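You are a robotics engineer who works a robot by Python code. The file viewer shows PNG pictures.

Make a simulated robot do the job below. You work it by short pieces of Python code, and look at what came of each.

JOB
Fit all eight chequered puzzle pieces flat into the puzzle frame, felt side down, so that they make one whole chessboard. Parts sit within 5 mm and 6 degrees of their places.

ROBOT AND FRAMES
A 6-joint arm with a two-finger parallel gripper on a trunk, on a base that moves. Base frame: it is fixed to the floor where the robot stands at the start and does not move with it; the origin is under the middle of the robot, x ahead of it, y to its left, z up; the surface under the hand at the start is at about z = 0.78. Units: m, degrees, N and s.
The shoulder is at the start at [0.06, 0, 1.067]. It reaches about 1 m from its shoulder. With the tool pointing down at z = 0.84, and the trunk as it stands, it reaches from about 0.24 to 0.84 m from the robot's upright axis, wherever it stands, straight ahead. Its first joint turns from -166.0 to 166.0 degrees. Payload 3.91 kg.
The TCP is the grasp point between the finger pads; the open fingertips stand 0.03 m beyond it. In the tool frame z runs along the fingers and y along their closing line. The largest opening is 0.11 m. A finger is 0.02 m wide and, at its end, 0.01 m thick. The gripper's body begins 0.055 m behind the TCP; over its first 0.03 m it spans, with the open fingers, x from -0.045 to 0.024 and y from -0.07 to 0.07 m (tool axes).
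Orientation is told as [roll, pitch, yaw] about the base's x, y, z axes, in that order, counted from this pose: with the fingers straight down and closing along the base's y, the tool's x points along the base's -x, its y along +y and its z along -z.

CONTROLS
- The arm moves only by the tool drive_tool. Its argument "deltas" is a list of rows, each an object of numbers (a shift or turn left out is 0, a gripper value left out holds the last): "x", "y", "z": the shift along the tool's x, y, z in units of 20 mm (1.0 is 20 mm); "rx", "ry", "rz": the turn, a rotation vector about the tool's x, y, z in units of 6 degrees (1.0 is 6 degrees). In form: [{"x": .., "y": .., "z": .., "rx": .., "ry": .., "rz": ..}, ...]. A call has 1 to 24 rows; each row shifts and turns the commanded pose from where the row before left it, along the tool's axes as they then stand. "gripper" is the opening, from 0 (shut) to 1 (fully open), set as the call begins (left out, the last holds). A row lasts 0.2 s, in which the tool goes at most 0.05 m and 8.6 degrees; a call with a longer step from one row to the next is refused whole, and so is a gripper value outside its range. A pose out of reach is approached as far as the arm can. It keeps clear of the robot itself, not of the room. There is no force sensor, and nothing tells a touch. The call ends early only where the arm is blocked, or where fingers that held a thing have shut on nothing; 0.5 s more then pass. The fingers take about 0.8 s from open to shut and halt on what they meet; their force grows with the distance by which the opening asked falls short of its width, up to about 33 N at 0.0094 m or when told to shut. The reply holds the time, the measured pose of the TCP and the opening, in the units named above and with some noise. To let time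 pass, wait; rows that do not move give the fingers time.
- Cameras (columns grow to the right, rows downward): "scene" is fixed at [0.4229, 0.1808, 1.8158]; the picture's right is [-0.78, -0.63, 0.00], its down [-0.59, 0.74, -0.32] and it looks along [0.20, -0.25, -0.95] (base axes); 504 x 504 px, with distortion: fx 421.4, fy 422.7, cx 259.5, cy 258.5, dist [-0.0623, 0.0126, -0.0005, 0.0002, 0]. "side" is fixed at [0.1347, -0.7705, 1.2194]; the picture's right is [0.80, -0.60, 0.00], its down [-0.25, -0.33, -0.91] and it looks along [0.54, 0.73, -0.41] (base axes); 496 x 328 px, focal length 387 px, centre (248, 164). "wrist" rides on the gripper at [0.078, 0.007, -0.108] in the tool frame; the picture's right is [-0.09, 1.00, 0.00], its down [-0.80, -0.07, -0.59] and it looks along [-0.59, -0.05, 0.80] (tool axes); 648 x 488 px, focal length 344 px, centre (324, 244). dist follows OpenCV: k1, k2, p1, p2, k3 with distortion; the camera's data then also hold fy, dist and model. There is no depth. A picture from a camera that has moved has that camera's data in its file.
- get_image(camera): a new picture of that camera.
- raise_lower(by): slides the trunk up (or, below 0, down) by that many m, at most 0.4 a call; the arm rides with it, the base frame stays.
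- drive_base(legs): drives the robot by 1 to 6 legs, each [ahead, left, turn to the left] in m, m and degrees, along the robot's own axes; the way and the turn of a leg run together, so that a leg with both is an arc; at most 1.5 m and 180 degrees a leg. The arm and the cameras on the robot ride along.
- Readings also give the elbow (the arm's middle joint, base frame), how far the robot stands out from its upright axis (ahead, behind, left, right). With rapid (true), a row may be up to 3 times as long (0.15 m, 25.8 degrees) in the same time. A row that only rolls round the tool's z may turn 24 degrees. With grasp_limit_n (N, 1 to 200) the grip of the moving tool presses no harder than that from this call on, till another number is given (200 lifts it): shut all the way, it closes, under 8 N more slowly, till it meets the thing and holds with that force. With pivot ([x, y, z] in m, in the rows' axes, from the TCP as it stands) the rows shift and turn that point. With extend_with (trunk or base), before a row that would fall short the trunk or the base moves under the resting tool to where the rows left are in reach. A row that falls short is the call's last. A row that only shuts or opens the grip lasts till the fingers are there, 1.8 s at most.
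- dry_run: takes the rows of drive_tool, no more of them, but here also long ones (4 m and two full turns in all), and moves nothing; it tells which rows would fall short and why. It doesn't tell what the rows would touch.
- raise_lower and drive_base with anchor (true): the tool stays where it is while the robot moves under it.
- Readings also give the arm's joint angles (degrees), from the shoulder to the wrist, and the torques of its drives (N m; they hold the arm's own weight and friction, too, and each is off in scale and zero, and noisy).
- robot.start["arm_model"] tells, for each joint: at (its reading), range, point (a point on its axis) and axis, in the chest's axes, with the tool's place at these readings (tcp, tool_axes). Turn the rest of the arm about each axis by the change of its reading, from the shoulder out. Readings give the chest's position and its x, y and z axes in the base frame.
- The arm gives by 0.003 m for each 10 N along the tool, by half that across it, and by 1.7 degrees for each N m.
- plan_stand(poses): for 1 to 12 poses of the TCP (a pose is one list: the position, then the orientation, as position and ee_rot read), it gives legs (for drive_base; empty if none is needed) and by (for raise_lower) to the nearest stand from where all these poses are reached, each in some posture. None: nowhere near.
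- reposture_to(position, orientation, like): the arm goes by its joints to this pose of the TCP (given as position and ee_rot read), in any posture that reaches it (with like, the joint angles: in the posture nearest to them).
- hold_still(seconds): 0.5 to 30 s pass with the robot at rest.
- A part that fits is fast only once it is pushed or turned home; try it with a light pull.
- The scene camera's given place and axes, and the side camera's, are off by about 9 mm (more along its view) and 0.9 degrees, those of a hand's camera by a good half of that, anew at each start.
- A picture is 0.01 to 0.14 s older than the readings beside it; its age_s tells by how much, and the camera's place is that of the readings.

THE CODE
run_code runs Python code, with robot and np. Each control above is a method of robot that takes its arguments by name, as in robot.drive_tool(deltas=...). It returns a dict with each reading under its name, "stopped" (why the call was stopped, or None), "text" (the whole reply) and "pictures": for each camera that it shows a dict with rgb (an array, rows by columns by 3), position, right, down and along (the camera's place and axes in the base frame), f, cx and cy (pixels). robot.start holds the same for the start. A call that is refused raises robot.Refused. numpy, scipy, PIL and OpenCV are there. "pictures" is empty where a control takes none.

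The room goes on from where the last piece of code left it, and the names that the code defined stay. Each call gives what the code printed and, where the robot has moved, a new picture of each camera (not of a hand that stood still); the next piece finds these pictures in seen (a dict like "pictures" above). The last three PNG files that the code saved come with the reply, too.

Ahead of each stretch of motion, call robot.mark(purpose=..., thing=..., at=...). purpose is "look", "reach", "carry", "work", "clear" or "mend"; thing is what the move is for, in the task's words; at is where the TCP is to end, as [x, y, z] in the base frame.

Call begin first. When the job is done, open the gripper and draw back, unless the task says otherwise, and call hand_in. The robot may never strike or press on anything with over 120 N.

Request:
begin()

```text
The code runs in /workdir/runs/start0.
time: 0.0
position: [0.3426, -0.3486, 1.1275]
ee_rot: [0.1, 0.0, -0.1]
grip_width: 0.1099
joint angles: [42.5, 21.8, 0.0, 85.1, 0.0, 73.0, -42.5]
joint torques: [0.57, -14.82, 1.93, -8.41, -0.89, 0.02, 0.22]
elbow: [0.1448, -0.0777, 1.4837]
trunk travel left (down, up): [-0.482, 0.058]
robot x, y, heading: [0.0004, 0.0017, -0.2]
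stands out: [0.441, 0.28, 0.28, 0.419]
chest position: [0.0004, -0.001, 1.0675]
chest axes: [[1.0, 0.0, -0.0004], [0.0, 1.0, 0.001], [0.0004, -0.001, 1.0]]
at 0 s; pictures: scene, wrist, side
```

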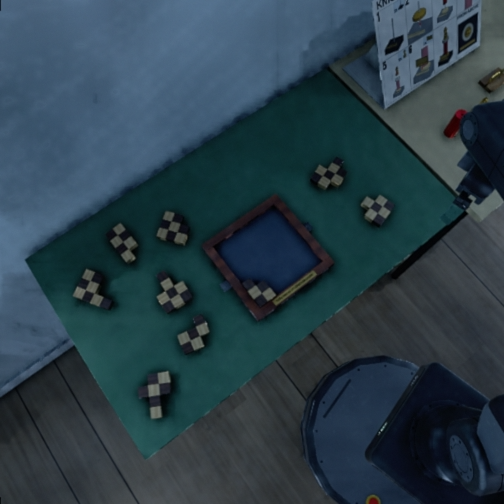

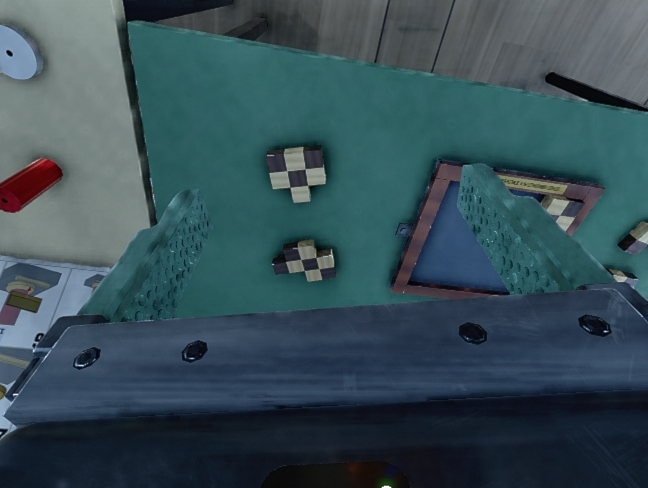

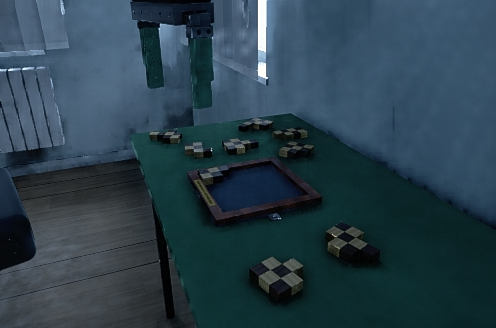

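```python
import cv2, json
from PIL import Image
print(robot.start.keys())
for k,v in robot.start.items():
    if k not in ('pictures','text'): print(k, v)
for c,p in robot.start['pictures'].items():
    print(c, {k:v for k,v in p.items() if k!='rgb'}, p['rgb'].shape)
def multi(cam,n=8):
    ims=[]
    for i in range(n):
        r=robot.get_image(camera=cam)
        p=r['pictures'][cam]
        ims.append(p['rgb'].astype(np.float32))
    p=dict(p); p['rgb']=np.mean(ims,0)
    return p
S0=multi('scene',16); W0=multi('wrist',8); D0=multi('side',16)
def save(name,img,scale=1,gain=1,gamma=1):
    im=np.clip((np.clip(img,0,255)/255.*gain)**gamma*255,0,255).astype(np.uint8)
    if scale!=1: im=cv2.resize(im,None,fx=scale,fy=scale,interpolation=cv2.INTER_CUBIC)
    Image.fromarray(im).save(name)
save('s.png',S0['rgb'][130:440,50:420],4,1.5,0.8)
save('w.png',W0['rgb'][100:330,230:648],3)
save('d.png',D0['rgb'][100:328,130:400],5,1.5,0.8)
```

```text
dict_keys(['stopped', 'text', 'time', 'position', 'ee_rot', 'grip_width', 'joint angles', 'joint torques', 'elbow', 'trunk travel left (down, up)', 'robot x, y, heading', 'stands out', 'chest position', 'chest axes', 'pictures', 'arm_model'])
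stopped None
time 0.0
position [0.3426, -0.3486, 1.1275]
ee_rot [0.1, 0.0, -0.1]
grip_width 0.1099
joint angles [42.5, 21.8, 0.0, 85.1, 0.0, 73.0, -42.5]
joint torques [0.57, -14.82, 1.93, -8.41, -0.89, 0.02, 0.22]
elbow [0.1448, -0.0777, 1.4837]
trunk travel left (down, up) [-0.482, 0.058]
robot x, y, heading [0.0004, 0.0017, -0.2]
stands out [0.441, 0.28, 0.28, 0.419]
chest position [0.0004, -0.001, 1.0675]
chest axes [[1.0, 0.0, -0.0004], [0.0, 1.0, 0.001], [0.0004, -0.001, 1.0]]
arm_model {'at': [42.5, 21.84, 0.0, 85.13, 0.0, 73.03, -42.52], 'range': [[-164.0, 164.0], [-84.0, 118.0], [0.0, 0.0], [2.0, 152.0], [-164.0, 164.0], [-115.0, 115.0], [-172.0, 172.0]], 'point': [[0.0596, 0.0009, -0.1799], [0.0596, 0.001, 0.0001], [0.0949, -0.0313, 0.1199], [0.1431, -0.0753, 0.418], [0.2136, -0.14, 0.3366], [0.3423, -0.3462, 0.2655], [0.3423, -0.3463, 0.1955]], 'axis': [[0.0004, -0.001, -1.0], [0.6757, 0.7372, -0.0004], [0.0, 0.0, 0.0], [0.6757, 0.7372, -0.0004], [0.7053, -0.6465, -0.2909], [0.6757, 0.7372, -0.0004], [0.0004, -0.001, -1.0]], 'slides': [False, False, False, False, False, False, False], 'tcp': [0.3424, -0.3464, 0.0605], 'tool_axes': [[-1.0, -0.0002, -0.0004], [-0.0002, 1.0, -0.001], [0.0004, -0.001, -1.0]]}
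scene {'position': array([0.4229, 0.1808, 1.8158]), 'right': array([-0.7799, -0.6259,  0.    ]), 'down': array([-0.5936,  0.7396, -0.3171]), 'along': array([ 0.1985, -0.2473, -0.9484]), 'f': 421.4, 'cx': 259.5, 'cy': 258.5, 'fy': 422.7, 'dist': array([-0.0623,  0.0126, -0.0005,  0.0002,  0.    ]), 'model': 'radial', 'age_s': 0.039} (504, 504, 3)
wrist {'position': array([ 0.2651, -0.3419,  1.2347]), 'right': array([ 0.0863,  0.9962, -0.0017]), 'down': array([ 0.8016, -0.0684,  0.5939]), 'along': array([ 0.5916, -0.0527, -0.8045]), 'f': 344.0, 'cx': 324.0, 'cy': 244.0, 'age_s': 0.013} (488, 648, 3)
side {'position': array([ 0.1347, -0.7705,  1.2194]), 'right': array([ 0.8036, -0.5951,  0.    ]), 'down': array([-0.2455, -0.3314, -0.911 ]), 'along': array([ 0.5422,  0.7321, -0.4124]), 'f': 387.1, 'cx': 248.0, 'cy': 164.0, 'age_s': 0.075} (328, 496, 3)
at 0 s; pictures: s.png, w.png, d.png
```

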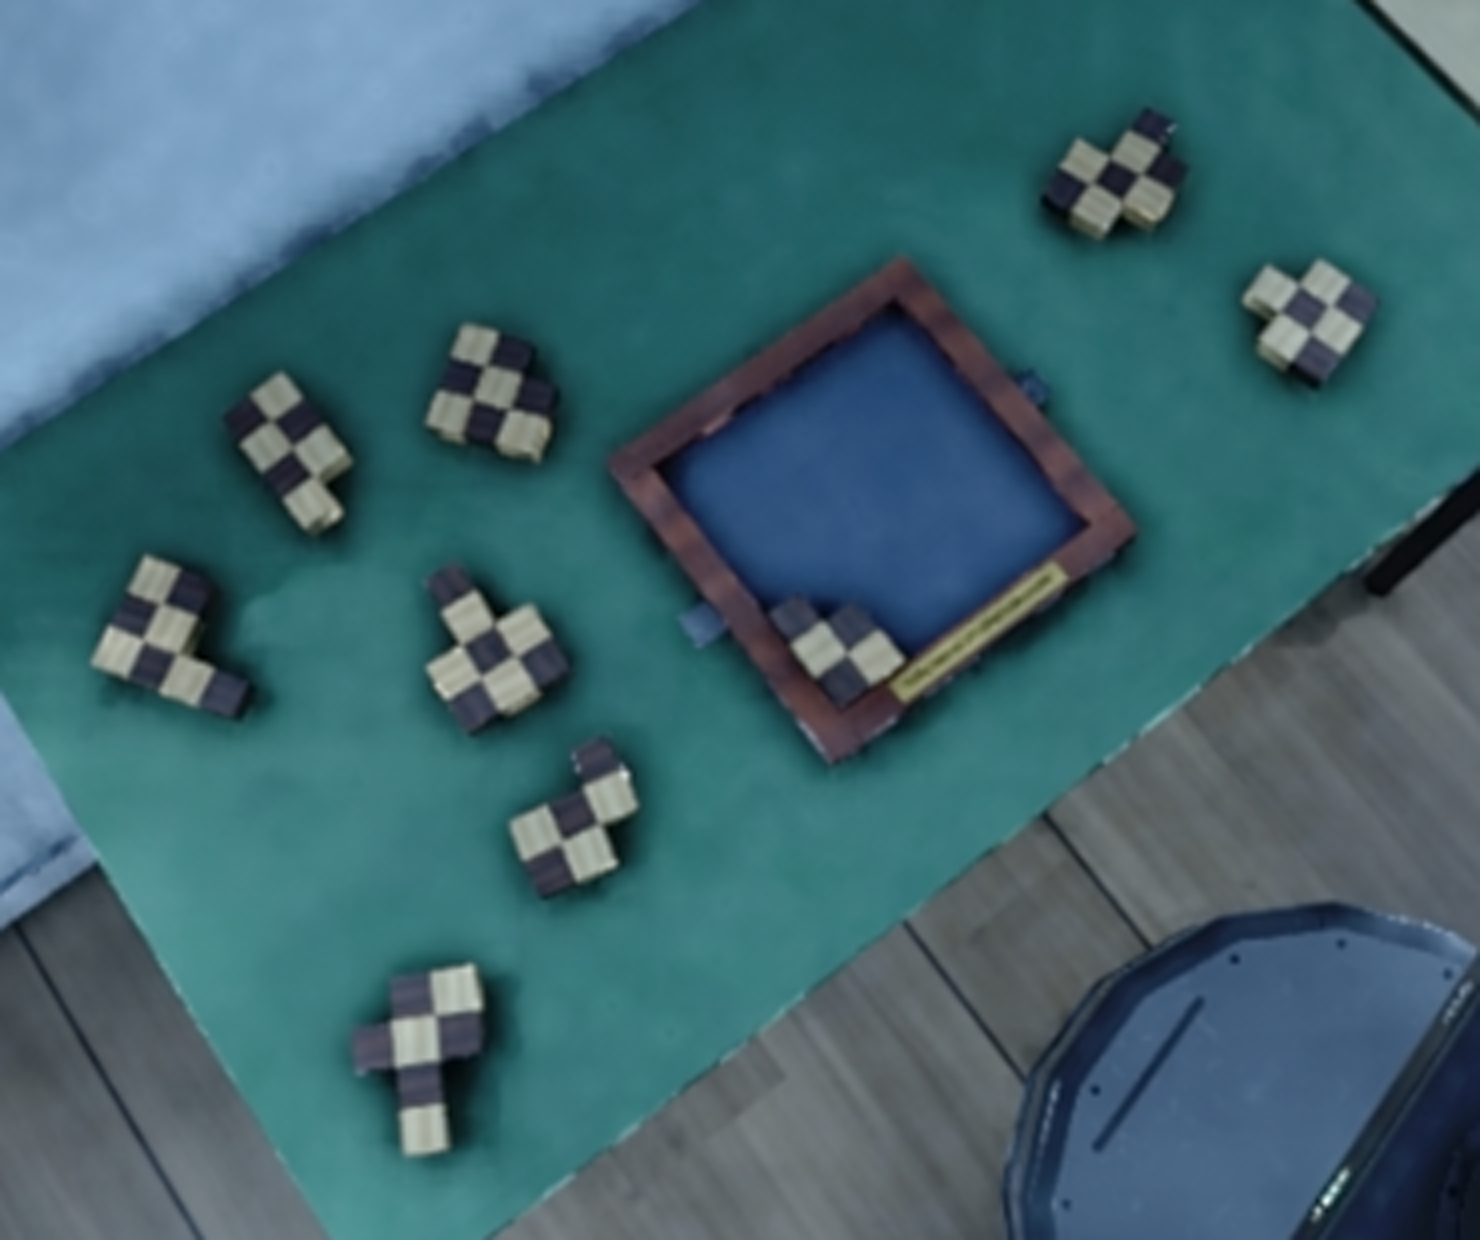

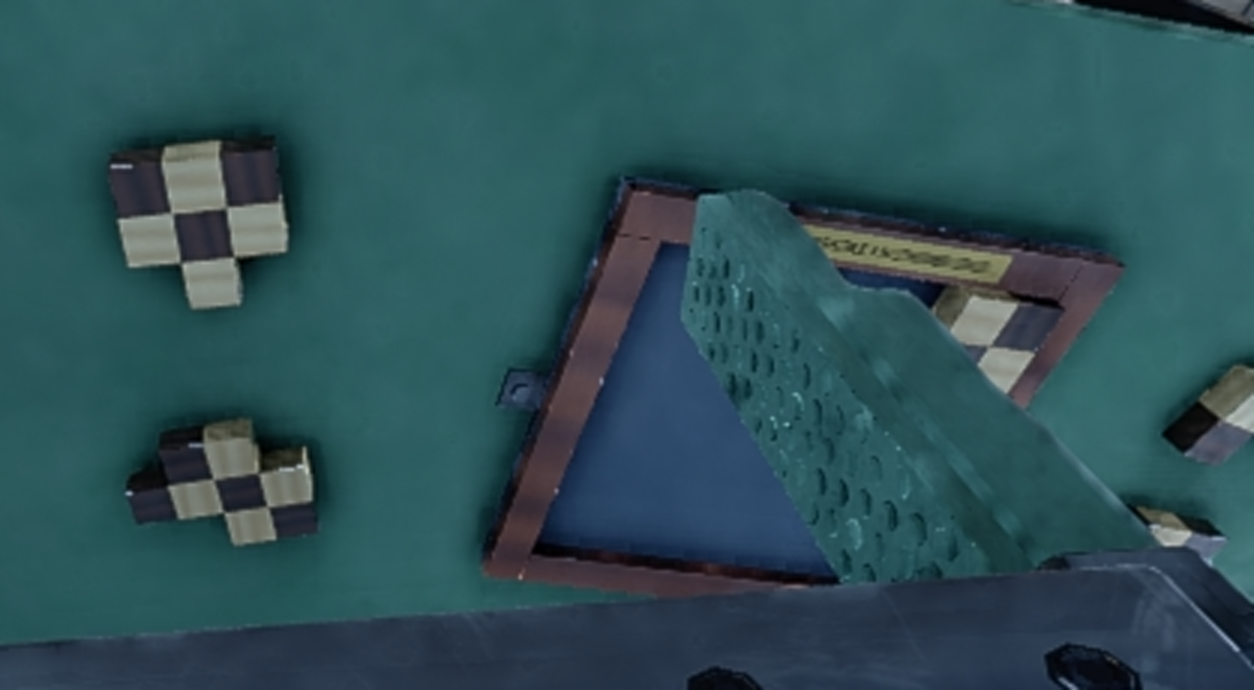

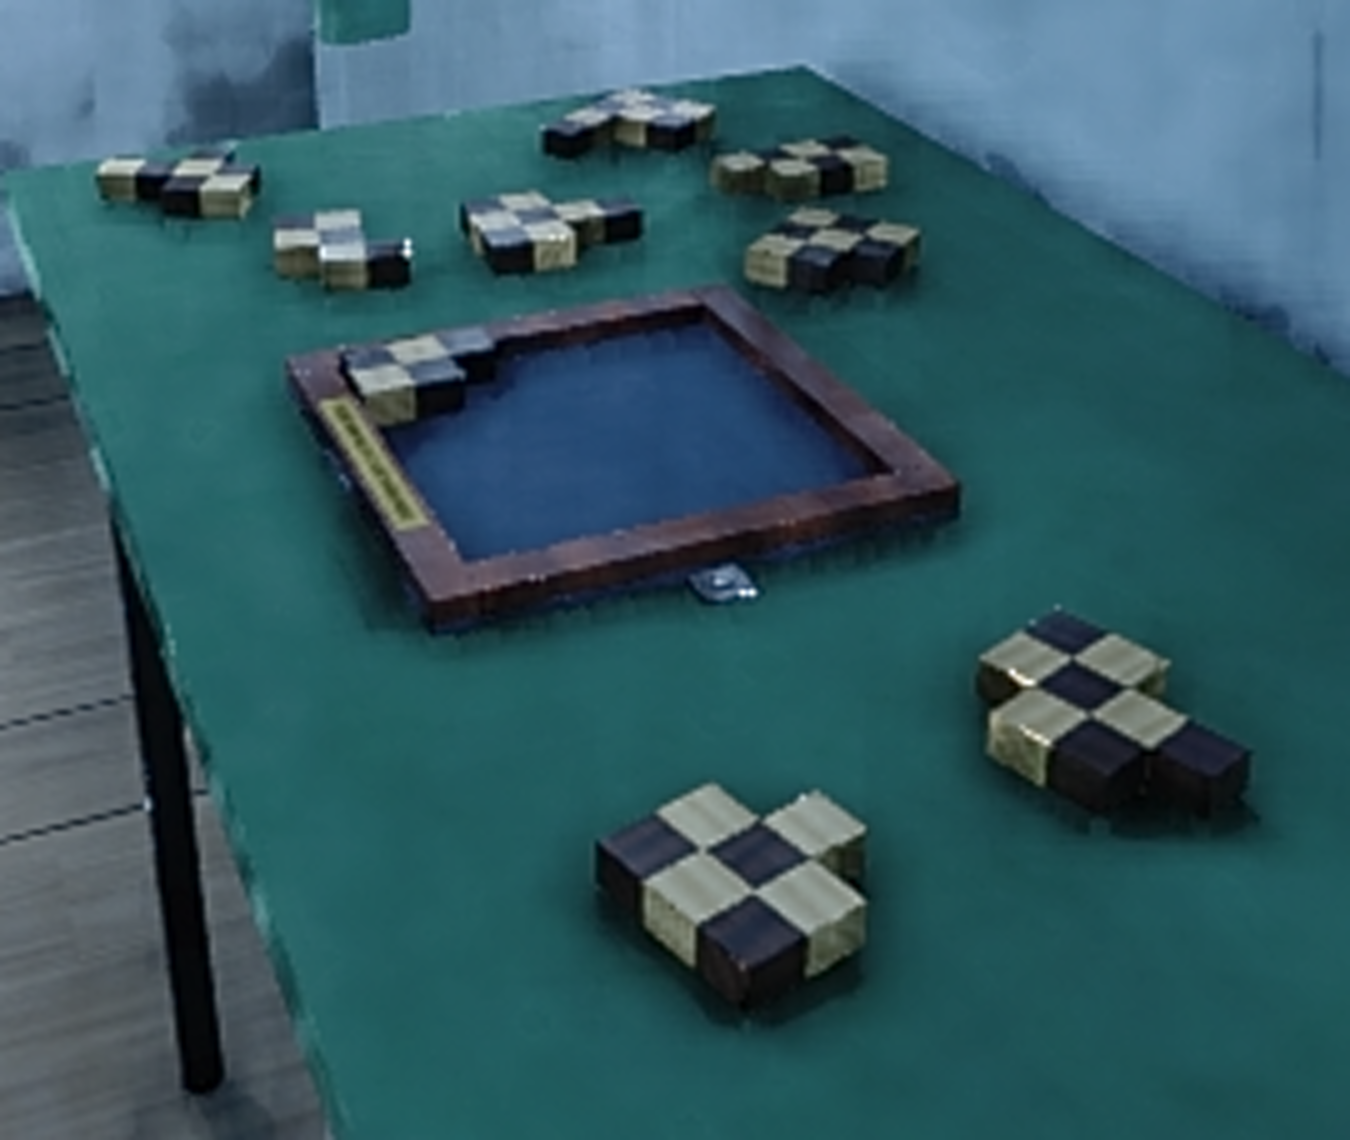

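```python
from scipy.spatial.transform import Rotation as Rot
from scipy.optimize import least_squares
from scipy import ndimage as ndi
def camR(c): 
    M=np.array([c['right'],c['down'],c['along']],float)
    u,s,vt=np.linalg.svd(M); return u@vt
def proj(c,P):
    P=np.asarray(P,float); q=(P-c['position'])@camR(c).T
    x=q[...,0]/q[...,2]; y=q[...,1]/q[...,2]
    if c.get('dist') is not None:
        k1,k2,p1,p2,k3=c['dist']; r2=x*x+y*y; k=1+k1*r2+k2*r2**2+k3*r2**3
        x,y=x*k+2*p1*x*y+p2*(r2+2*x*x), y*k+p1*(r2+2*y*y)+2*p2*x*y
    return np.stack([c['f']*x+c['cx'],c.get('fy',c['f'])*y+c['cy']],-1)
def ray(c,uv):
    uv=np.asarray(uv,float)
    x=(uv[...,0]-c['cx'])/c['f']; y=(uv[...,1]-c['cy'])/c.get('fy',c['f'])
    if c.get('dist') is not None:
        k1,k2,p1,p2,k3=c['dist']; x0,y0=x,y
        for i in range(20):
            r2=x*x+y*y; k=1+k1*r2+k2*r2**2+k3*r2**3
            x,y=(x0-(2*p1*x*y+p2*(r2+2*x*x)))/k,(y0-(p1*(r2+2*y*y)+2*p2*x*y))/k
    return np.stack([x,y,np.ones_like(x)],-1)@camR(c)
def back(c,uv,z):
    d=ray(c,uv); t=(z-c['position'][2])/d[...,2]
    return c['position']+d*t[...,None]
def rect(c,x0,x1,y0,y1,z,res=0.0005):
    # image: up = +x, left = +y
    xs=np.arange(x1,x0,-res); ys=np.arange(y1,y0,-res)
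    X,Y=np.meshgrid(xs,ys,indexing='ij')
    uv=proj(c,np.stack([X,Y,np.full_like(X,z)],-1)).astype(np.float32)
    return cv2.remap(np.asarray(c['rgb'],np.float32),uv[...,0],uv[...,1],cv2.INTER_CUBIC)
def gridded(im,x0,x1,y0,y1,res,step=0.05,gain=1,gamma=1):
    im=np.clip((np.clip(im,0,255)/255.*gain)**gamma*255,0,255).astype(np.uint8).copy()
    for x in np.arange(np.ceil(x0/step)*step,x1,step):
        r=int(round((x1-x)/res)); cv2.line(im,(0,r),(12,r),(255,255,0),1); cv2.putText(im,'%.2f'%x,(14,r+4),0,0.4,(255,255,0))
        for y in np.arange(np.ceil(y0/step)*step,y1,step):
            cv2.circle(im,(int(round((y1-y)/res)),r),1,(255,0,0),-1)
    for y in np.arange(np.ceil(y0/step)*step,y1,step):
        r=int(round((y1-y)/res)); cv2.line(im,(r,0),(r,12),(255,255,0),1); cv2.putText(im,'%.2f'%y,(r-15,24),0,0.4,(255,255,0))
    return im
a=(0.3,1.05,-0.55,0.5)
save('s.png',gridded(rect(S0,*a,0.80,0.0007),*a,0.0007,gain=1.5,gamma=.8))
save('w.png',gridded(rect(W0,*a,0.80,0.0007),*a,0.0007))
save('d.png',gridded(rect(D0,*a,0.80,0.0007),*a,0.0007,gain=1.5,gamma=.8))
```

```text
at 0 s; pictures: s.png, w.png, d.png
```

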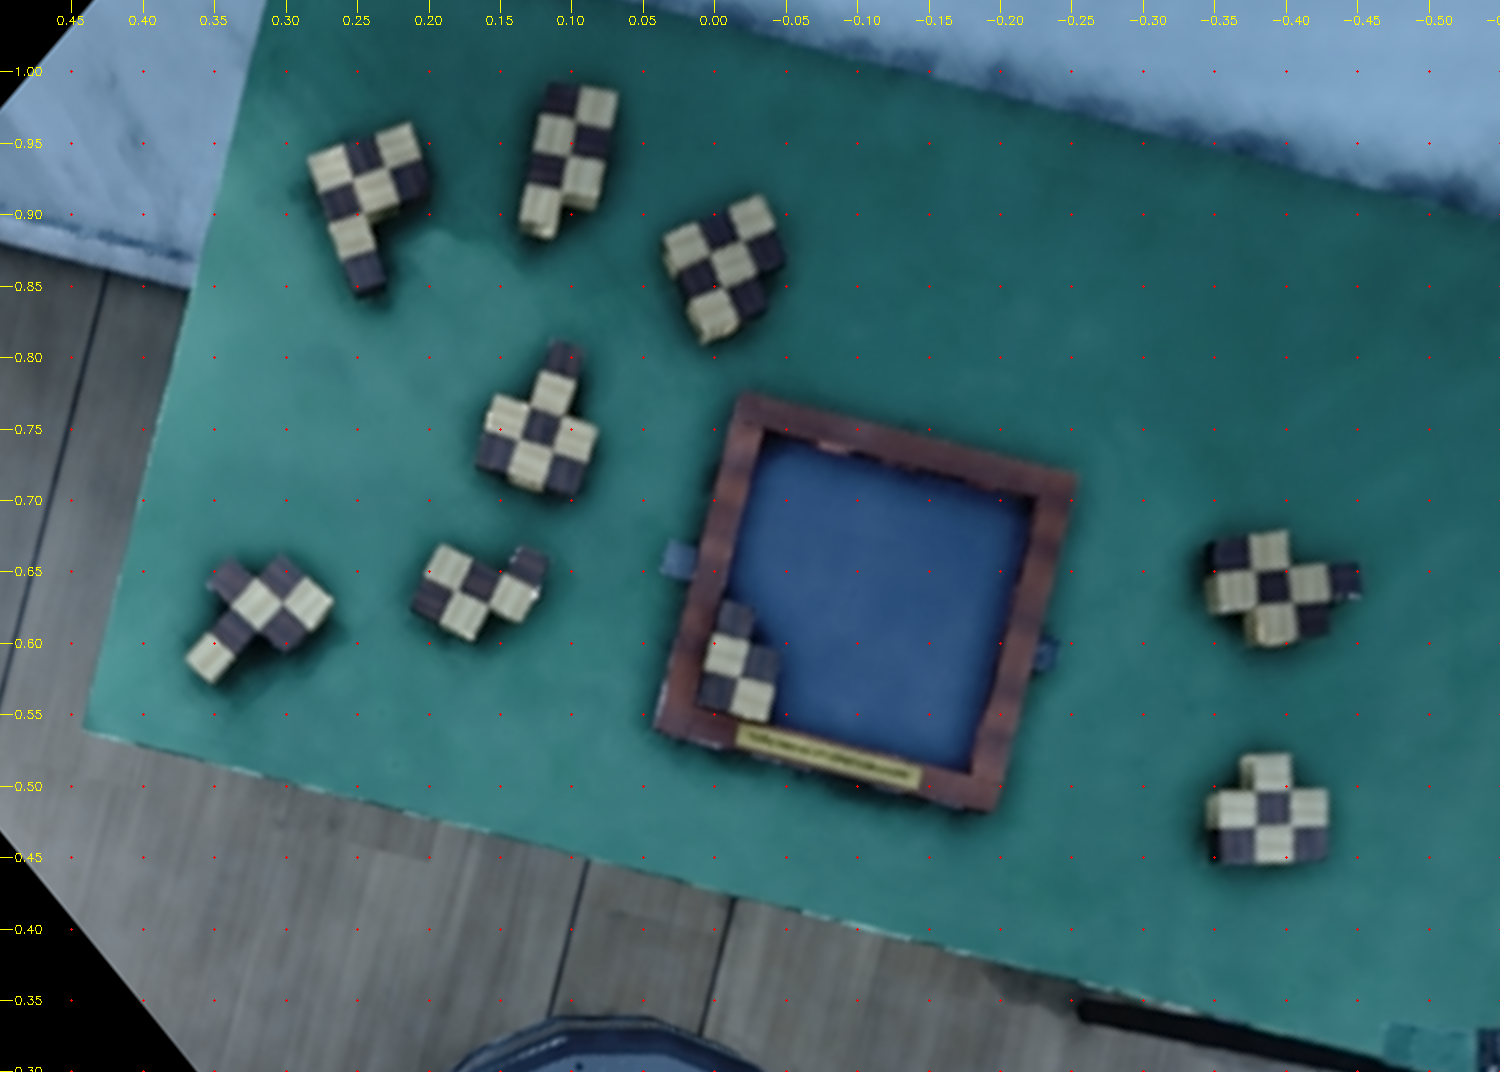

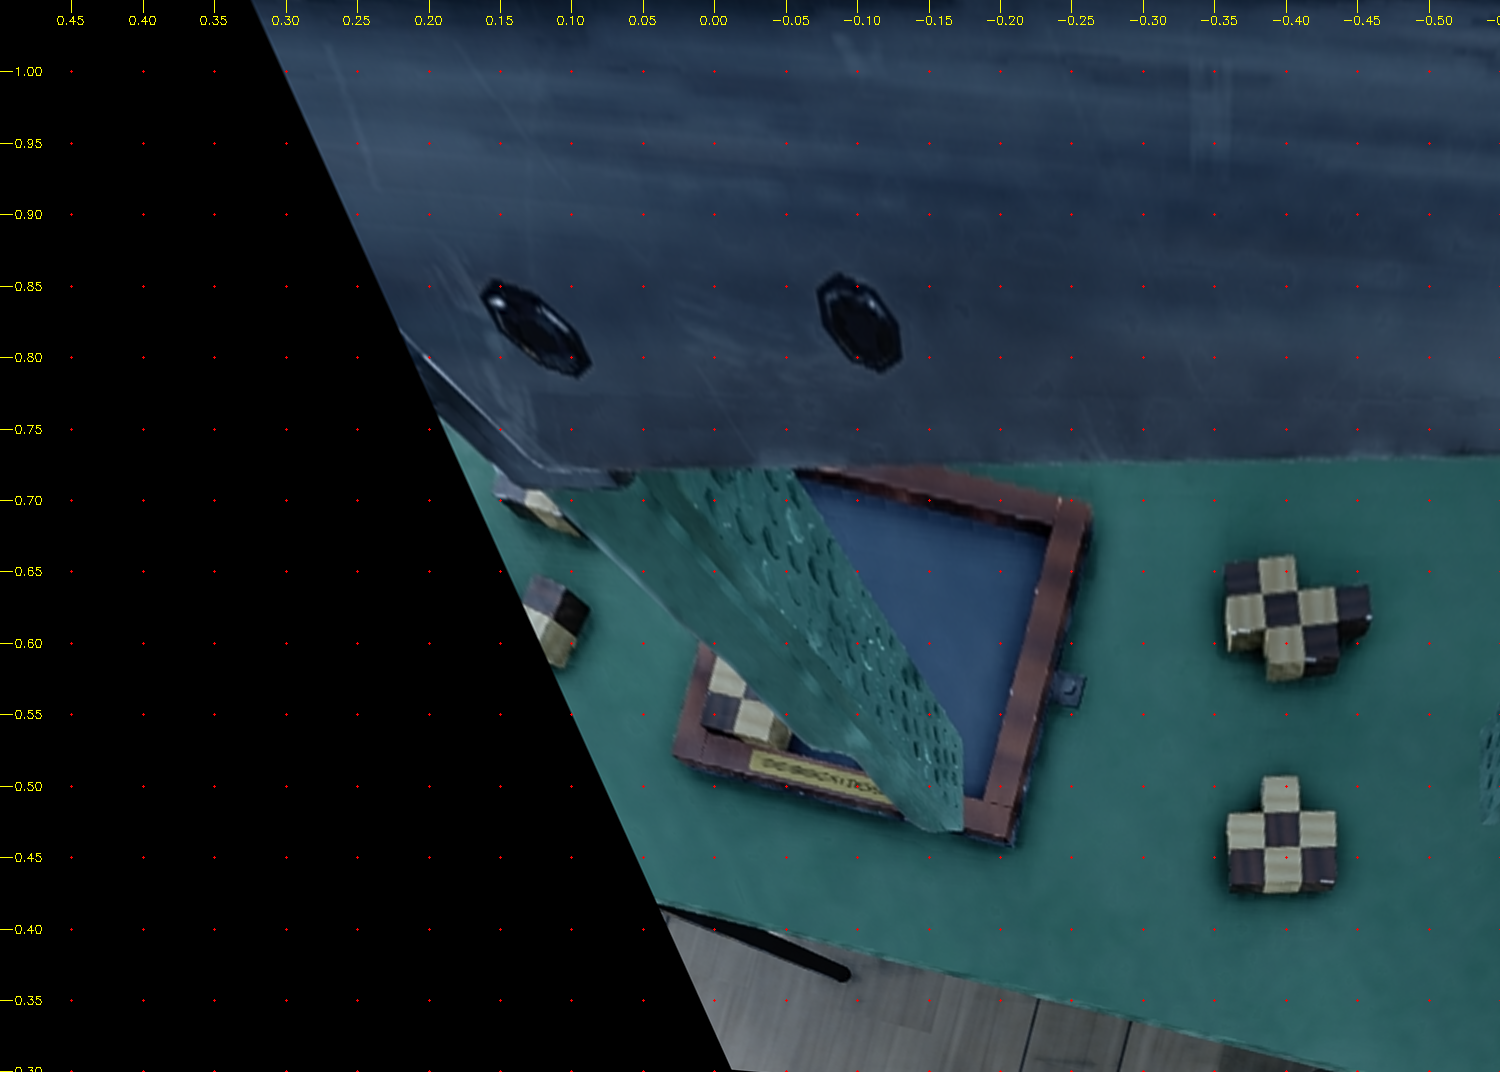

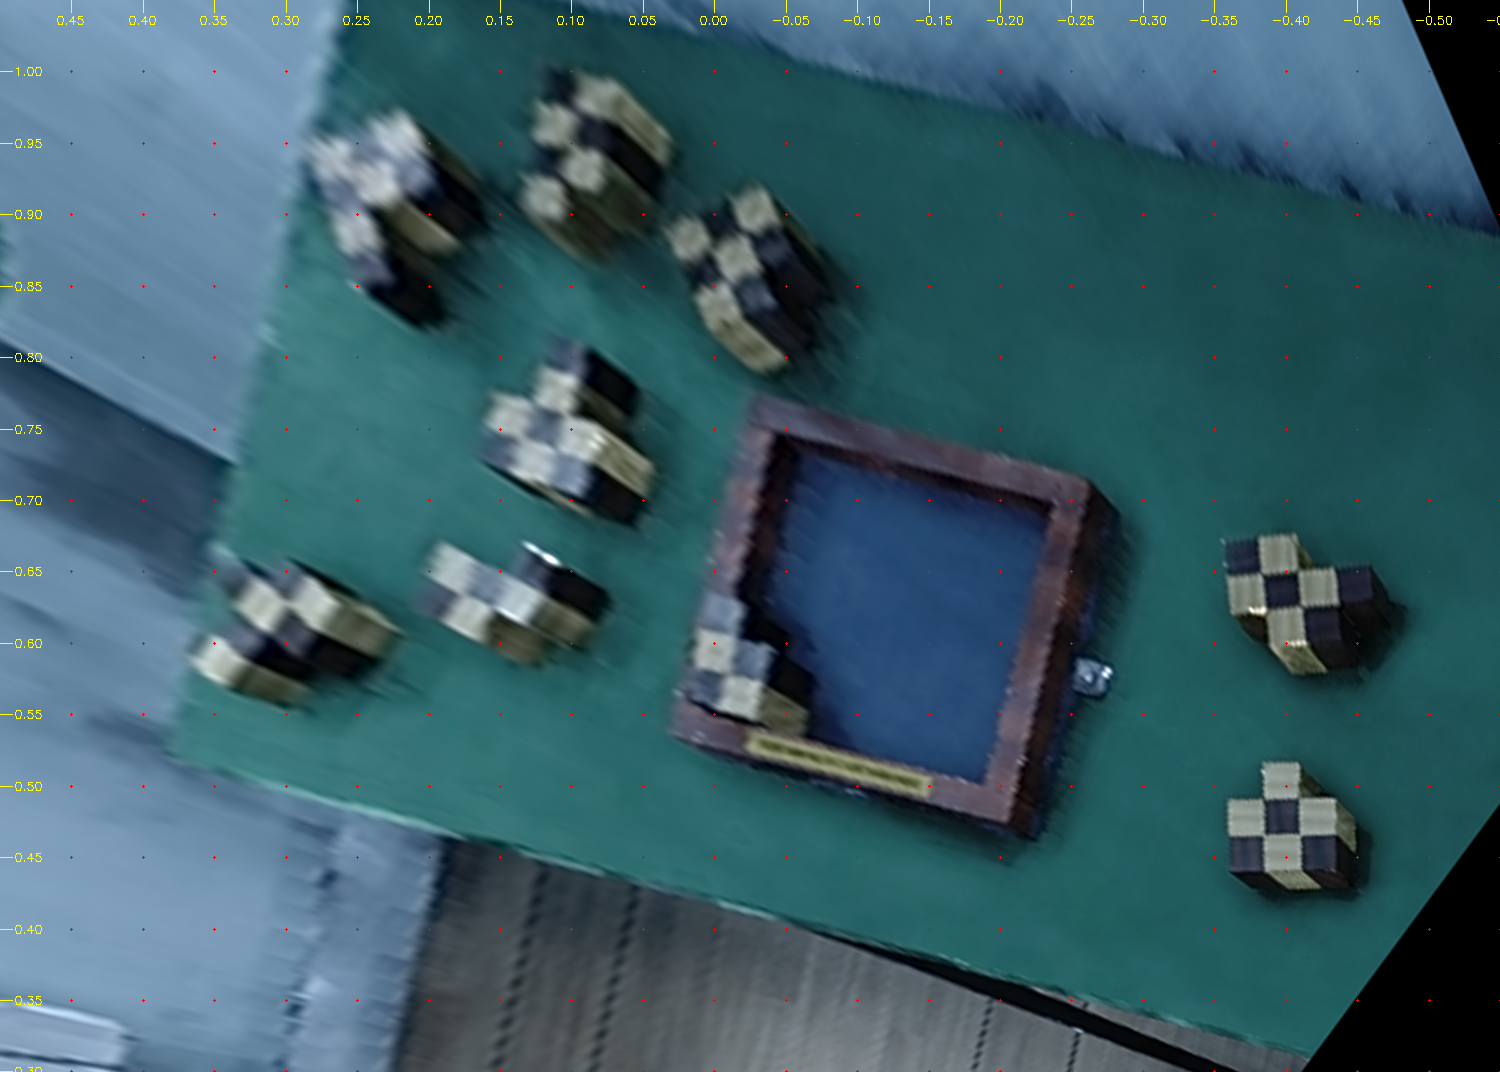

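```python
SH={'A':['.L.','LDL','DLD'],'B':['DL..','LDLD','.LD.'],'C':['LDL','DLD','LD.'],'D':['DL','LD','DL','L.'],
'E':['LDL','DLD','L..','D..'],'F':['.D.','.L.','LDL','DLD'],'G':['..D','LDL','DL.'],'H':['.DL','DLD','.D.','.L.']}
# piece coords: i along local x (up in picture), j along local y (left in picture)
CELLS={k:{(-r,-c):ch for r,row in enumerate(v) for c,ch in enumerate(row) if ch!='.'} for k,v in SH.items()}
# board: i 0..7 (away from robot), j 0..7 (to the left); fixed piece at i=0,j=7 is dark
FIX={(0,7):'D',(0,6):'L',(1,7):'L',(1,6):'D',(2,7):'D'}
col=lambda i,j:'D' if (i+j)%2==1 else 'L'
def rotc(c,k):
    i,j=c
    for _ in range(k%4): i,j=-j,i
    return i,j
PL={}
for n,cs in CELLS.items():
    PL[n]=[]
    for k in range(4):
        for di in range(-4,12):
            for dj in range(-4,12):
                cc={(rotc(c,k)[0]+di,rotc(c,k)[1]+dj):ch for c,ch in cs.items()}
                if all(0<=i<8 and 0<=j<8 and (i,j) not in FIX and col(i,j)==ch for (i,j),ch in cc.items()):
                    PL[n].append((k,di,dj,frozenset(cc)))
sols=[]
def rec(occ,left,cur):
    if not left: sols.append(dict(cur)); return
    c=next((i,j) for i in range(8) for j in range(8) if (i,j) not in occ)
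    for n in left:
        for p in PL[n]:
            if c in p[3] and not (p[3]&occ):
                cur[n]=p; rec(occ|p[3],left-{n},cur); del cur[n]
rec(frozenset(FIX),set(SH),{})
print(len(sols))
for s in sols:
    for i in range(7,-1,-1):
        print(i,' '.join(next((n for n in s if (i,j) in s[n][3]),'#') for j in range(7,-1,-1)))
    print({n:s[n][:3] for n in s})
```

```text
1
7 C C C B D D D D
6 C C C B B D D D
5 C C B B B F F F
4 G G B B H F F F
3 G G H H H H F E
2 # G G A H H F E
1 # # A A A E E E
0 # # A A A E E E
{'E': (2, 0, 0), 'A': (0, 2, 5), 'F': (2, 2, 0), 'H': (3, 4, 2), 'G': (3, 4, 5), 'B': (1, 4, 5), 'C': (0, 7, 7), 'D': (3, 7, 0)}
at 0 s; pictures: none, as the robot has not moved
```

```python
SOL=sols[0]
CELLS['#']=FIX
def R2(a): a=np.radians(a); return np.array([[np.cos(a),-np.sin(a)],[np.sin(a),np.cos(a)]])
CEN={n:np.mean(list(cs),0) for n,cs in CELLS.items()}; CEN['#']=np.array([3.5,3.5])
def px2w(u,v): return np.array([1.05-v*0.0007,0.5-u*0.0007])
# initial poses from one cell each (in scene-rectified picture)
init={'A':((-1,-1),(1274,807),0),'B':((-1,-1),(1273,586),2),'C':((-1,-1),(733,264),24),'D':((-1,0),(555,135),-10),
'E':((-1,-1),(375,190),19),'F':((-2,-1),(543,428),-17),'G':((-1,-1),(483,583),-28),'H':((-1,-1),(256,603),-43),'#':((1,7),(727,654),-13)}
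S=0.0245
P0={n:np.r_[px2w(*uv)-R2(a)@((np.array(c)-CEN[n])*S),a] for n,(c,uv,a) in init.items()}
def inner_edges(n):
    out=[];cs=CELLS[n]
    for (i,j),ch in cs.items():
        for d in ((1,0),(0,1)):
            if (i+d[0],j+d[1]) in cs:
                d=np.array(d,float); m=np.array([i,j])+d/2-CEN[n]
                out.append((m,d if ch=='D' else -d))   # normal points to light
    return out
def outer_edges(n):
    out=[];cs=CELLS[n]
    for (i,j),ch in cs.items():
        for d in ((1,0),(0,1),(-1,0),(0,-1)):
            if (i+d[0],j+d[1]) not in cs:
                d=np.array(d,float); out.append((np.array([i,j])+d/2-CEN[n],d,ch))
    return out
def L2W(pose,p,z): 
    p=np.asarray(p,float); q=p@R2(pose[2]).T+pose[:2]
    return np.concatenate([q,np.full(q.shape[:-1]+(1,),z)],-1)
def gray(c): 
    if 'g' not in c: c['g']=np.asarray(c['rgb'],np.float32)@np.array([.4,.45,.15],np.float32)
    return c['g']
def samp(g,uv): return ndi.map_coordinates(g,[uv[...,1],uv[...,0]],order=1,mode='nearest')
def coarse(c,n,pose,z,rng=0.025,step=0.002,angs=(-4,-2,0,2,4)):
    pts=[];sg=[]
    for cc,ch in CELLS[n].items():
        for a in (-.35,0,.35):
            for b in (-.35,0,.35):
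                pts.append((np.array(cc)-CEN[n]+[a,b])*S); sg.append(1 if ch=='L' else -1)
    pts=np.array(pts);sg=np.array(sg,float);sg-=sg.mean();best=(-1e9,None)
    o=np.arange(-rng,rng+1e-9,step); O=np.stack(np.meshgrid(o,o,[0]),-1).reshape(-1,1,3)
    for a in angs:
        P=L2W(pose+[0,0,a],pts,z)[None]+O
        sc=samp(gray(c),proj(c,P))@sg; k=sc.argmax()
        if sc[k]>best[0]: best=(sc[k],pose+[O[k,0,0],O[k,0,1],a])
    return best[1]
def find_edge(g,a,b,nrm,w=3,pol=1):
    # a,b image end points; nrm: image direction to the brighter side
    t=(b-a)/np.linalg.norm(b-a); nn=np.array([-t[1],t[0]])
    if nn@nrm<0: nn=-nn
    k=max(3,int(np.linalg.norm(b-a)*1.5)); base=a+(b-a)*np.linspace(0,1,k)[:,None]
    o=np.arange(-w-2,w+2.01,0.1)
    pr=samp(g,base[:,None]+o[None,:,None]*nn).mean(0)
    d=ndi.gaussian_filter1d(pr,6,order=1)*10
    d=d*pol if pol else np.abs(d)
    d[np.abs(o)>w]=-1e3; i=d.argmax()
    if abs(o[i])>w-0.15: return None,0
    off=o[i]+0.1*0.5*(d[i-1]-d[i+1])/(d[i-1]-2*d[i]+d[i+1])
    return (a+b)/2+off*nn,d[i]
def measure(c,n,pose,z,w=2.5,mask=None,thr=8):
    obs=[];g=gray(c);Hh,Ww=g.shape
    for m,d in inner_edges(n):
        t=np.array([-d[1],d[0]])
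        for s0,s1 in ((-.36,0),(0,.36)):
            a,b,e=proj(c,L2W(pose,np.array([m+t*s0,m+t*s1,m+t*s0+d*.1])*S,z))
            if min(a.min(),b.min())<6 or max(a[0],b[0])>Ww-7 or max(a[1],b[1])>Hh-7: continue
            if mask is not None and (mask[int(a[1]),int(a[0])] or mask[int(b[1]),int(b[0])]): continue
            p,st=find_edge(g,a,b,e-a,w)
            if p is not None and st>thr: obs.append((m+t*(s0+s1)/2,d,p,st))
    if not obs: return None
    return [np.array(x) for x in zip(*obs)]
def resid(c,obs,pose,z,s):
    m,d,p,st=obs; t=np.stack([-d[:,1],d[:,0]],1)
    a=proj(c,L2W(pose,m*s,z)); b=proj(c,L2W(pose,(m+.1*t)*s,z)); e=proj(c,L2W(pose,(m+.1*d)*s,z))
    tt=(b-a)/np.linalg.norm(b-a,axis=1)[:,None]; nn=np.stack([-tt[:,1],tt[:,0]],1); nn*=np.sign(((e-a)*nn).sum(1))[:,None]
    return ((p-a)*nn).sum(1)
def fitpiece(c,n,pose,z,mask=None,ws=(3,2,2),frees=False):
    x=np.r_[pose,0,S]
    for w in ws:
        obs=measure(c,n,x[:3],z,w,mask)
        r=least_squares(lambda x:np.r_[resid(c,obs,x[:3],z,x[4])-x[3],x[3]*.3,(x[4]-S)*(1e2 if frees else 1e6)],x,loss='soft_l1',f_scale=.3,x_scale=[1e-3,1e-3,1,1,1e-3]); x=r.x
    return x,obs,np.sqrt(np.mean(r.fun**2))
OBS0={}
for cn,c,names in (('scene',S0,'ABCDEFGH#'),('side',D0,'ABCFGH#'),('wrist',W0,'AB')):
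    for n in names:
        p=coarse(c,n,P0[n],0.80,rng=0.004 if cn=='scene' else 0.018,angs=(0,) if n=='#' else (-2,0,2))
        x,obs,e=fitpiece(c,n,p,0.80,ws=(2,1.5,1.5),frees=True); OBS0[cn,n]=obs
        print(cn,n,np.round(x,4),len(obs[0]),round(e,2))
save('d.png',D0['rgb'][210:310,235:395],9,1.6,0.7)
save('d2.png',D0['rgb'][150:232,180:330],9,1.6,0.7)
save('w.png',W0['rgb'][135:295,255:350],8,1.2,0.8)
```

```text
scene A [ 0.4773 -0.3913  0.9992 -0.1707  0.0251] 16 0.04
scene B [ 0.6401 -0.3972  5.634  -0.2394  0.0251] 18 0.05
scene C [ 8.67000e-01 -8.80000e-03  2.31439e+01 -1.55200e-01  2.50000e-02] 20 0.05
scene D [  0.9466   0.1028 -11.0479  -0.2101   0.0251] 16 0.03
scene E [ 0.9148  0.2433 18.6603 -0.2635  0.025 ] 18 0.05
scene F [  0.7508   0.1212 -17.9257  -0.2439   0.0251] 18 0.05
scene G [ 6.38600e-01  1.65900e-01 -2.65799e+01 -2.83700e-01  2.51000e-02] 12 0.05
scene H [ 6.22100e-01  3.19900e-01 -4.21207e+01 -1.78400e-01  2.50000e-02] 14 0.04
scene # [  0.6297  -0.1087 -14.4994  -0.1559   0.025 ] 10 0.03
side A [ 0.4714 -0.3972  0.9752 -0.1947  0.0254] 16 0.06
side B [ 0.6375 -0.4035  5.6027 -0.1568  0.0255] 18 0.05
side C [ 8.71400e-01 -1.09000e-02  2.34186e+01 -1.21500e-01  2.50000e-02] 20 0.12
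side F [  0.7517   0.1183 -18.9353  -0.1357   0.026 ] 18 0.16
side G [ 6.36800e-01  1.61900e-01 -2.61179e+01 -8.20000e-02  2.52000e-02] 12 0.15
side H [ 6.21300e-01  3.15900e-01 -4.25288e+01 -1.55200e-01  2.48000e-02] 14 0.14
side # [  0.6352  -0.1043 -14.1663  -0.0556   0.0262] 10 0.15
wrist A [ 0.4625 -0.3973  1.4687 -0.2237  0.0251] 16 0.05
wrist B [ 0.6242 -0.4031  6.0037 -0.2342  0.0251] 18 0.06
at 0 s; pictures: d.png, d2.png, w.png
```

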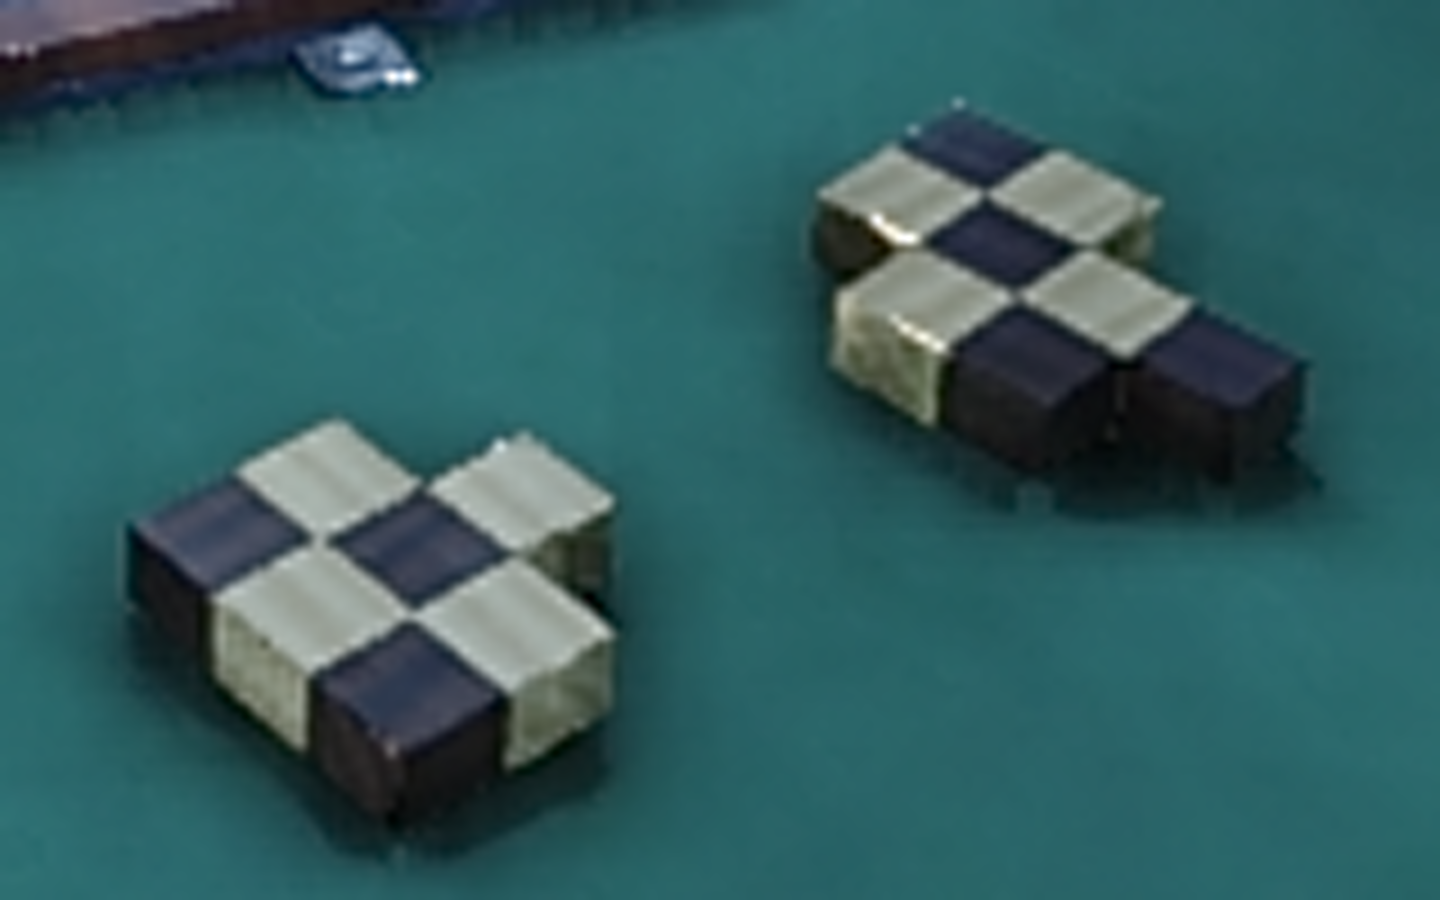

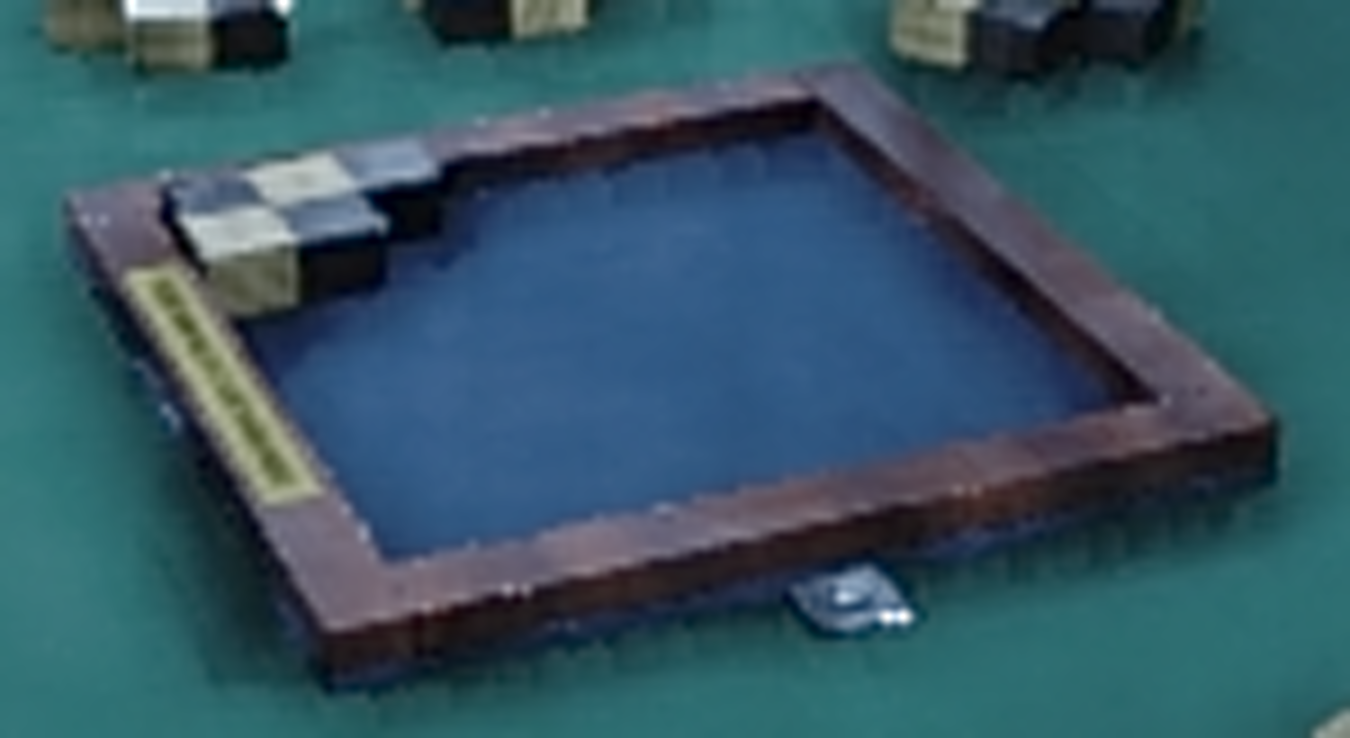

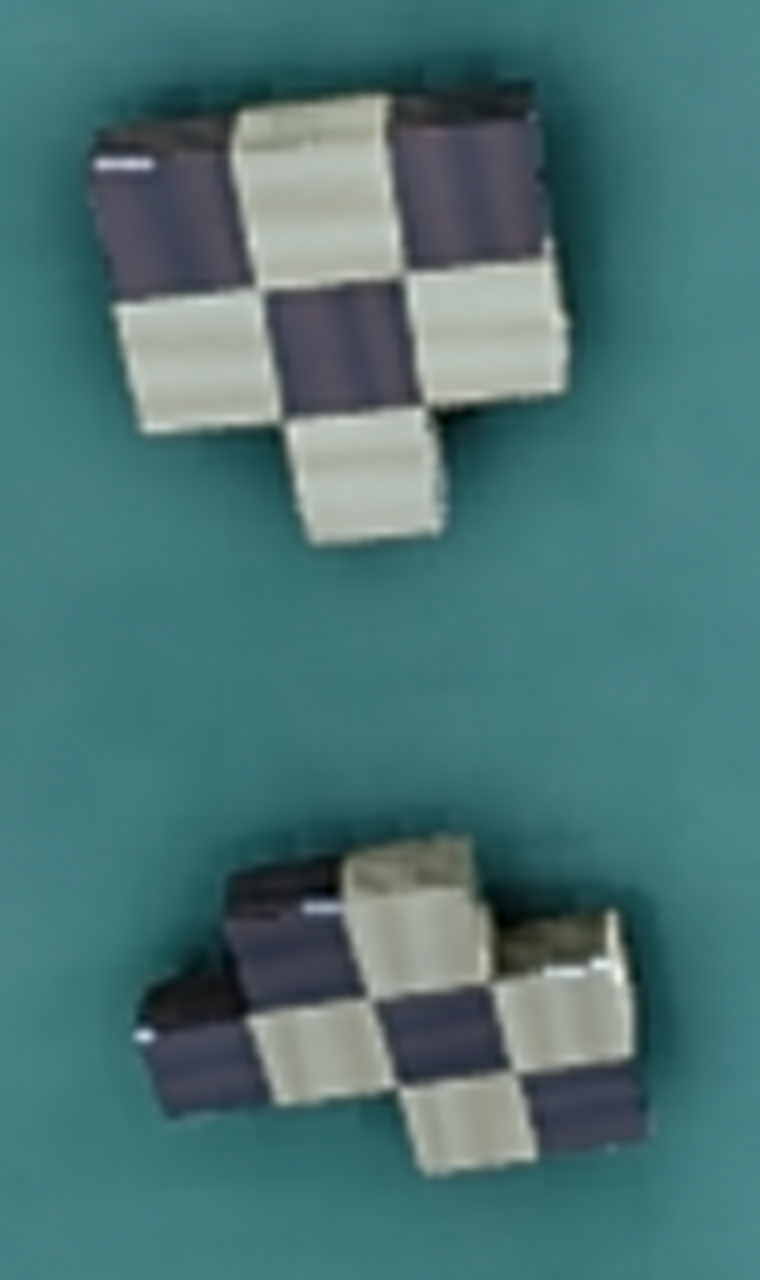

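```python
S=0.025
np.set_printoptions(suppress=True,precision=4,linewidth=160)
def adj(c,e):
    c2=dict(c); M=Rot.from_rotvec(e[3:6]).as_matrix()@camR(c)   # rotation in camera axes
    c2['position']=c['position']+e[:3]@camR(c); c2['right'],c2['down'],c2['along']=M; return c2
names='ABCDEFGH#'; CAM0={'scene':S0,'side':D0,'wrist':W0}
def unpack(x):
    E={cn:x[7*i:7*i+7] for i,cn in enumerate(CAM0)}
    P={n:x[21+3*i:24+3*i] for i,n in enumerate(names)}
    return E,P,x[-2],x[-1]
def f(x):
    E,P,zt,zf=unpack(x); r=[]
    for (cn,n),o in OBS0.items():
        r.append((resid(adj(CAM0[cn],E[cn]),o,P[n],zf if n=='#' else zt,S)-E[cn][6])/(0.15 if cn=='side' else 0.07))
    for cn in E:
        k=0.55 if cn=='wrist' else 1
        r.append(E[cn][:3]/(np.array([.005,.005,.008])*k)); r.append(E[cn][3:6]/(0.009*k))
    return np.concatenate(r)
x0=np.r_[np.zeros(21),np.concatenate([P0[n] for n in names]),.8,.804]
r=least_squares(f,x0,x_scale='jac'); E0,P1,ZT,ZF=unpack(r.x); sd=np.sqrt(np.diag(np.linalg.inv(r.jac.T@r.jac)))
print(E0,P1,ZT,ZF,sd[-5:],np.sqrt(np.mean(r.fun**2)),sep='\n')
C1={cn:adj(CAM0[cn],E0[cn]) for cn in CAM0}
def edge_off(c,pose,m,d,z,half=0.008,w=2,pol=-1,g=None):
    # offset (m, along d) of an edge near local point m
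    t=np.array([-d[1],d[0]]); a,b,e=proj(c,L2W(pose,np.array([m-t*half,m+t*half,m-t*half+d*.002]),z))
    p,st=find_edge(gray(c) if g is None else g,a,b,e-a,w,pol)
    if p is None: return np.nan,0
    q=(back(c,p,z)[:2]-pose[:2])@R2(pose[2]); return (q-m)@d,st
for cn,nn in (('wrist','AB'),('side','AB'),('scene','ABCDEFGH')):
    c=C1[cn]; v=[]
    for n in nn:
        for m,d,ch in outer_edges(n):
            if ch=='L' and (c['position'][:2]-L2W(P1[n],m*S,0)[:2])@(R2(P1[n][2])@d)<0:
                v.append(edge_off(c,P1[n],m*S,d,ZT)[0]*1e3)
    print(cn,np.round(v,2),np.nanmedian(v))
def rectL(c,pose,z,half=0.135,res=0.0002,cen=(0,0)):
    o=np.arange(half,-half,-res); X,Y=np.meshgrid(o+cen[0],o+cen[1],indexing='ij')
    uv=proj(c,L2W(pose,np.stack([X,Y],-1),z)).astype(np.float32)
    return cv2.remap(np.asarray(c['rgb'],np.float32),uv[...,0],uv[...,1],cv2.INTER_CUBIC)
def overlay(c,segs,box,scale,gain=1.4,gamma=.8):
    r0,r1,c0,c1=box
    im=np.clip((np.clip(c['rgb'][r0:r1,c0:c1],0,255)/255.*gain)**gamma*255,0,255).astype(np.uint8)
    im=cv2.resize(im,None,fx=scale,fy=scale,interpolation=cv2.INTER_CUBIC)
    for a,b,colr in segs:
        p=(proj(c,np.array([a,b]))-[c0,r0]+.5)*scale-.5
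        cv2.line(im,tuple(int(v) for v in np.round(p[0]*16)),tuple(int(v) for v in np.round(p[1]*16)),colr,1,cv2.LINE_AA,4)
    return im
def psegs(n,pose,z,colr=(255,0,0),g=0):
    out=[]
    for m,d,ch in outer_edges(n):
        t=np.array([-d[1],d[0]]); a,b=L2W(pose,np.array([m-t/2,m+t/2])*S-d*g,z); out.append((a,b,colr))
    return out
def sq(pose,h,z,colr):
    p=L2W(pose,np.array([[h,h],[h,-h],[-h,-h],[-h,h]]),z); return [(p[i],p[(i+1)%4],colr) for i in range(4)]
save('d.png',overlay(C1['side'],sum([psegs(n,P1[n],ZT)+psegs(n,P1[n],ZT-.02,(255,255,0)) for n in 'AB'],[]),(210,310,235,395),9))
save('d2.png',overlay(C1['side'],psegs('#',P1['#'],ZF)+psegs('#',P1['#'],ZF-.02,(255,255,0))+sq(P1['#'],.1,ZF-.008,(0,255,0))+sq(P1['#'],.1,ZF-.02,(255,255,0)),(150,232,180,330),9))
```

```text
{'scene': array([ 0.0122,  0.0016,  0.0009, -0.0009,  0.0018, -0.0046, -0.2133]), 'side': array([ 0.0018, -0.0013,  0.0093,  0.001 ,  0.0072, -0.0074, -0.1418]), 'wrist': array([ 0.0015,  0.0017,  0.0021,  0.0086, -0.0028, -0.009 , -0.233 ])}
{'A': array([ 0.4678, -0.3939,  0.9569]), 'B': array([ 0.6297, -0.4008,  5.4045]), 'C': array([ 0.8576, -0.0151, 22.9171]), 'D': array([  0.9374,   0.0957, -11.269 ]), 'E': array([ 0.9063,  0.2359, 18.3367]), 'F': array([  0.7421,   0.1148, -18.2194]), 'G': array([  0.6306,   0.1598, -26.6336]), 'H': array([  0.6146,   0.3133, -42.3587]), '#': array([  0.6201,  -0.1126, -14.4987])}
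0.8032847929783059
0.809513459123992
[0.0027 0.0028 0.3122 0.003  0.003 ]
0.9032382766235392
wrist [-0.49 -0.16 -0.4  -0.42 -0.22 -0.47 -0.03 -0.36] -0.38104774379329676
side [-0.67 -0.13 -0.48 -0.38 -0.15 -0.2  -0.75 -0.71 -0.52] -0.48054635306982174
scene [-0.27 -0.22 -0.37  0.01 -0.23 -0.14  0.02 -0.04 -0.34 -0.43 -0.34 -0.34 -0.1  -0.24  0.08  0.19 -0.02 -0.45 -0.16  0.17  0.19  0.05  0.79  0.02 -0.3  -0.15
 -0.2  -0.34 -0.09] -0.15056503846532648
at 0 s; pictures: d.png, d2.png
```

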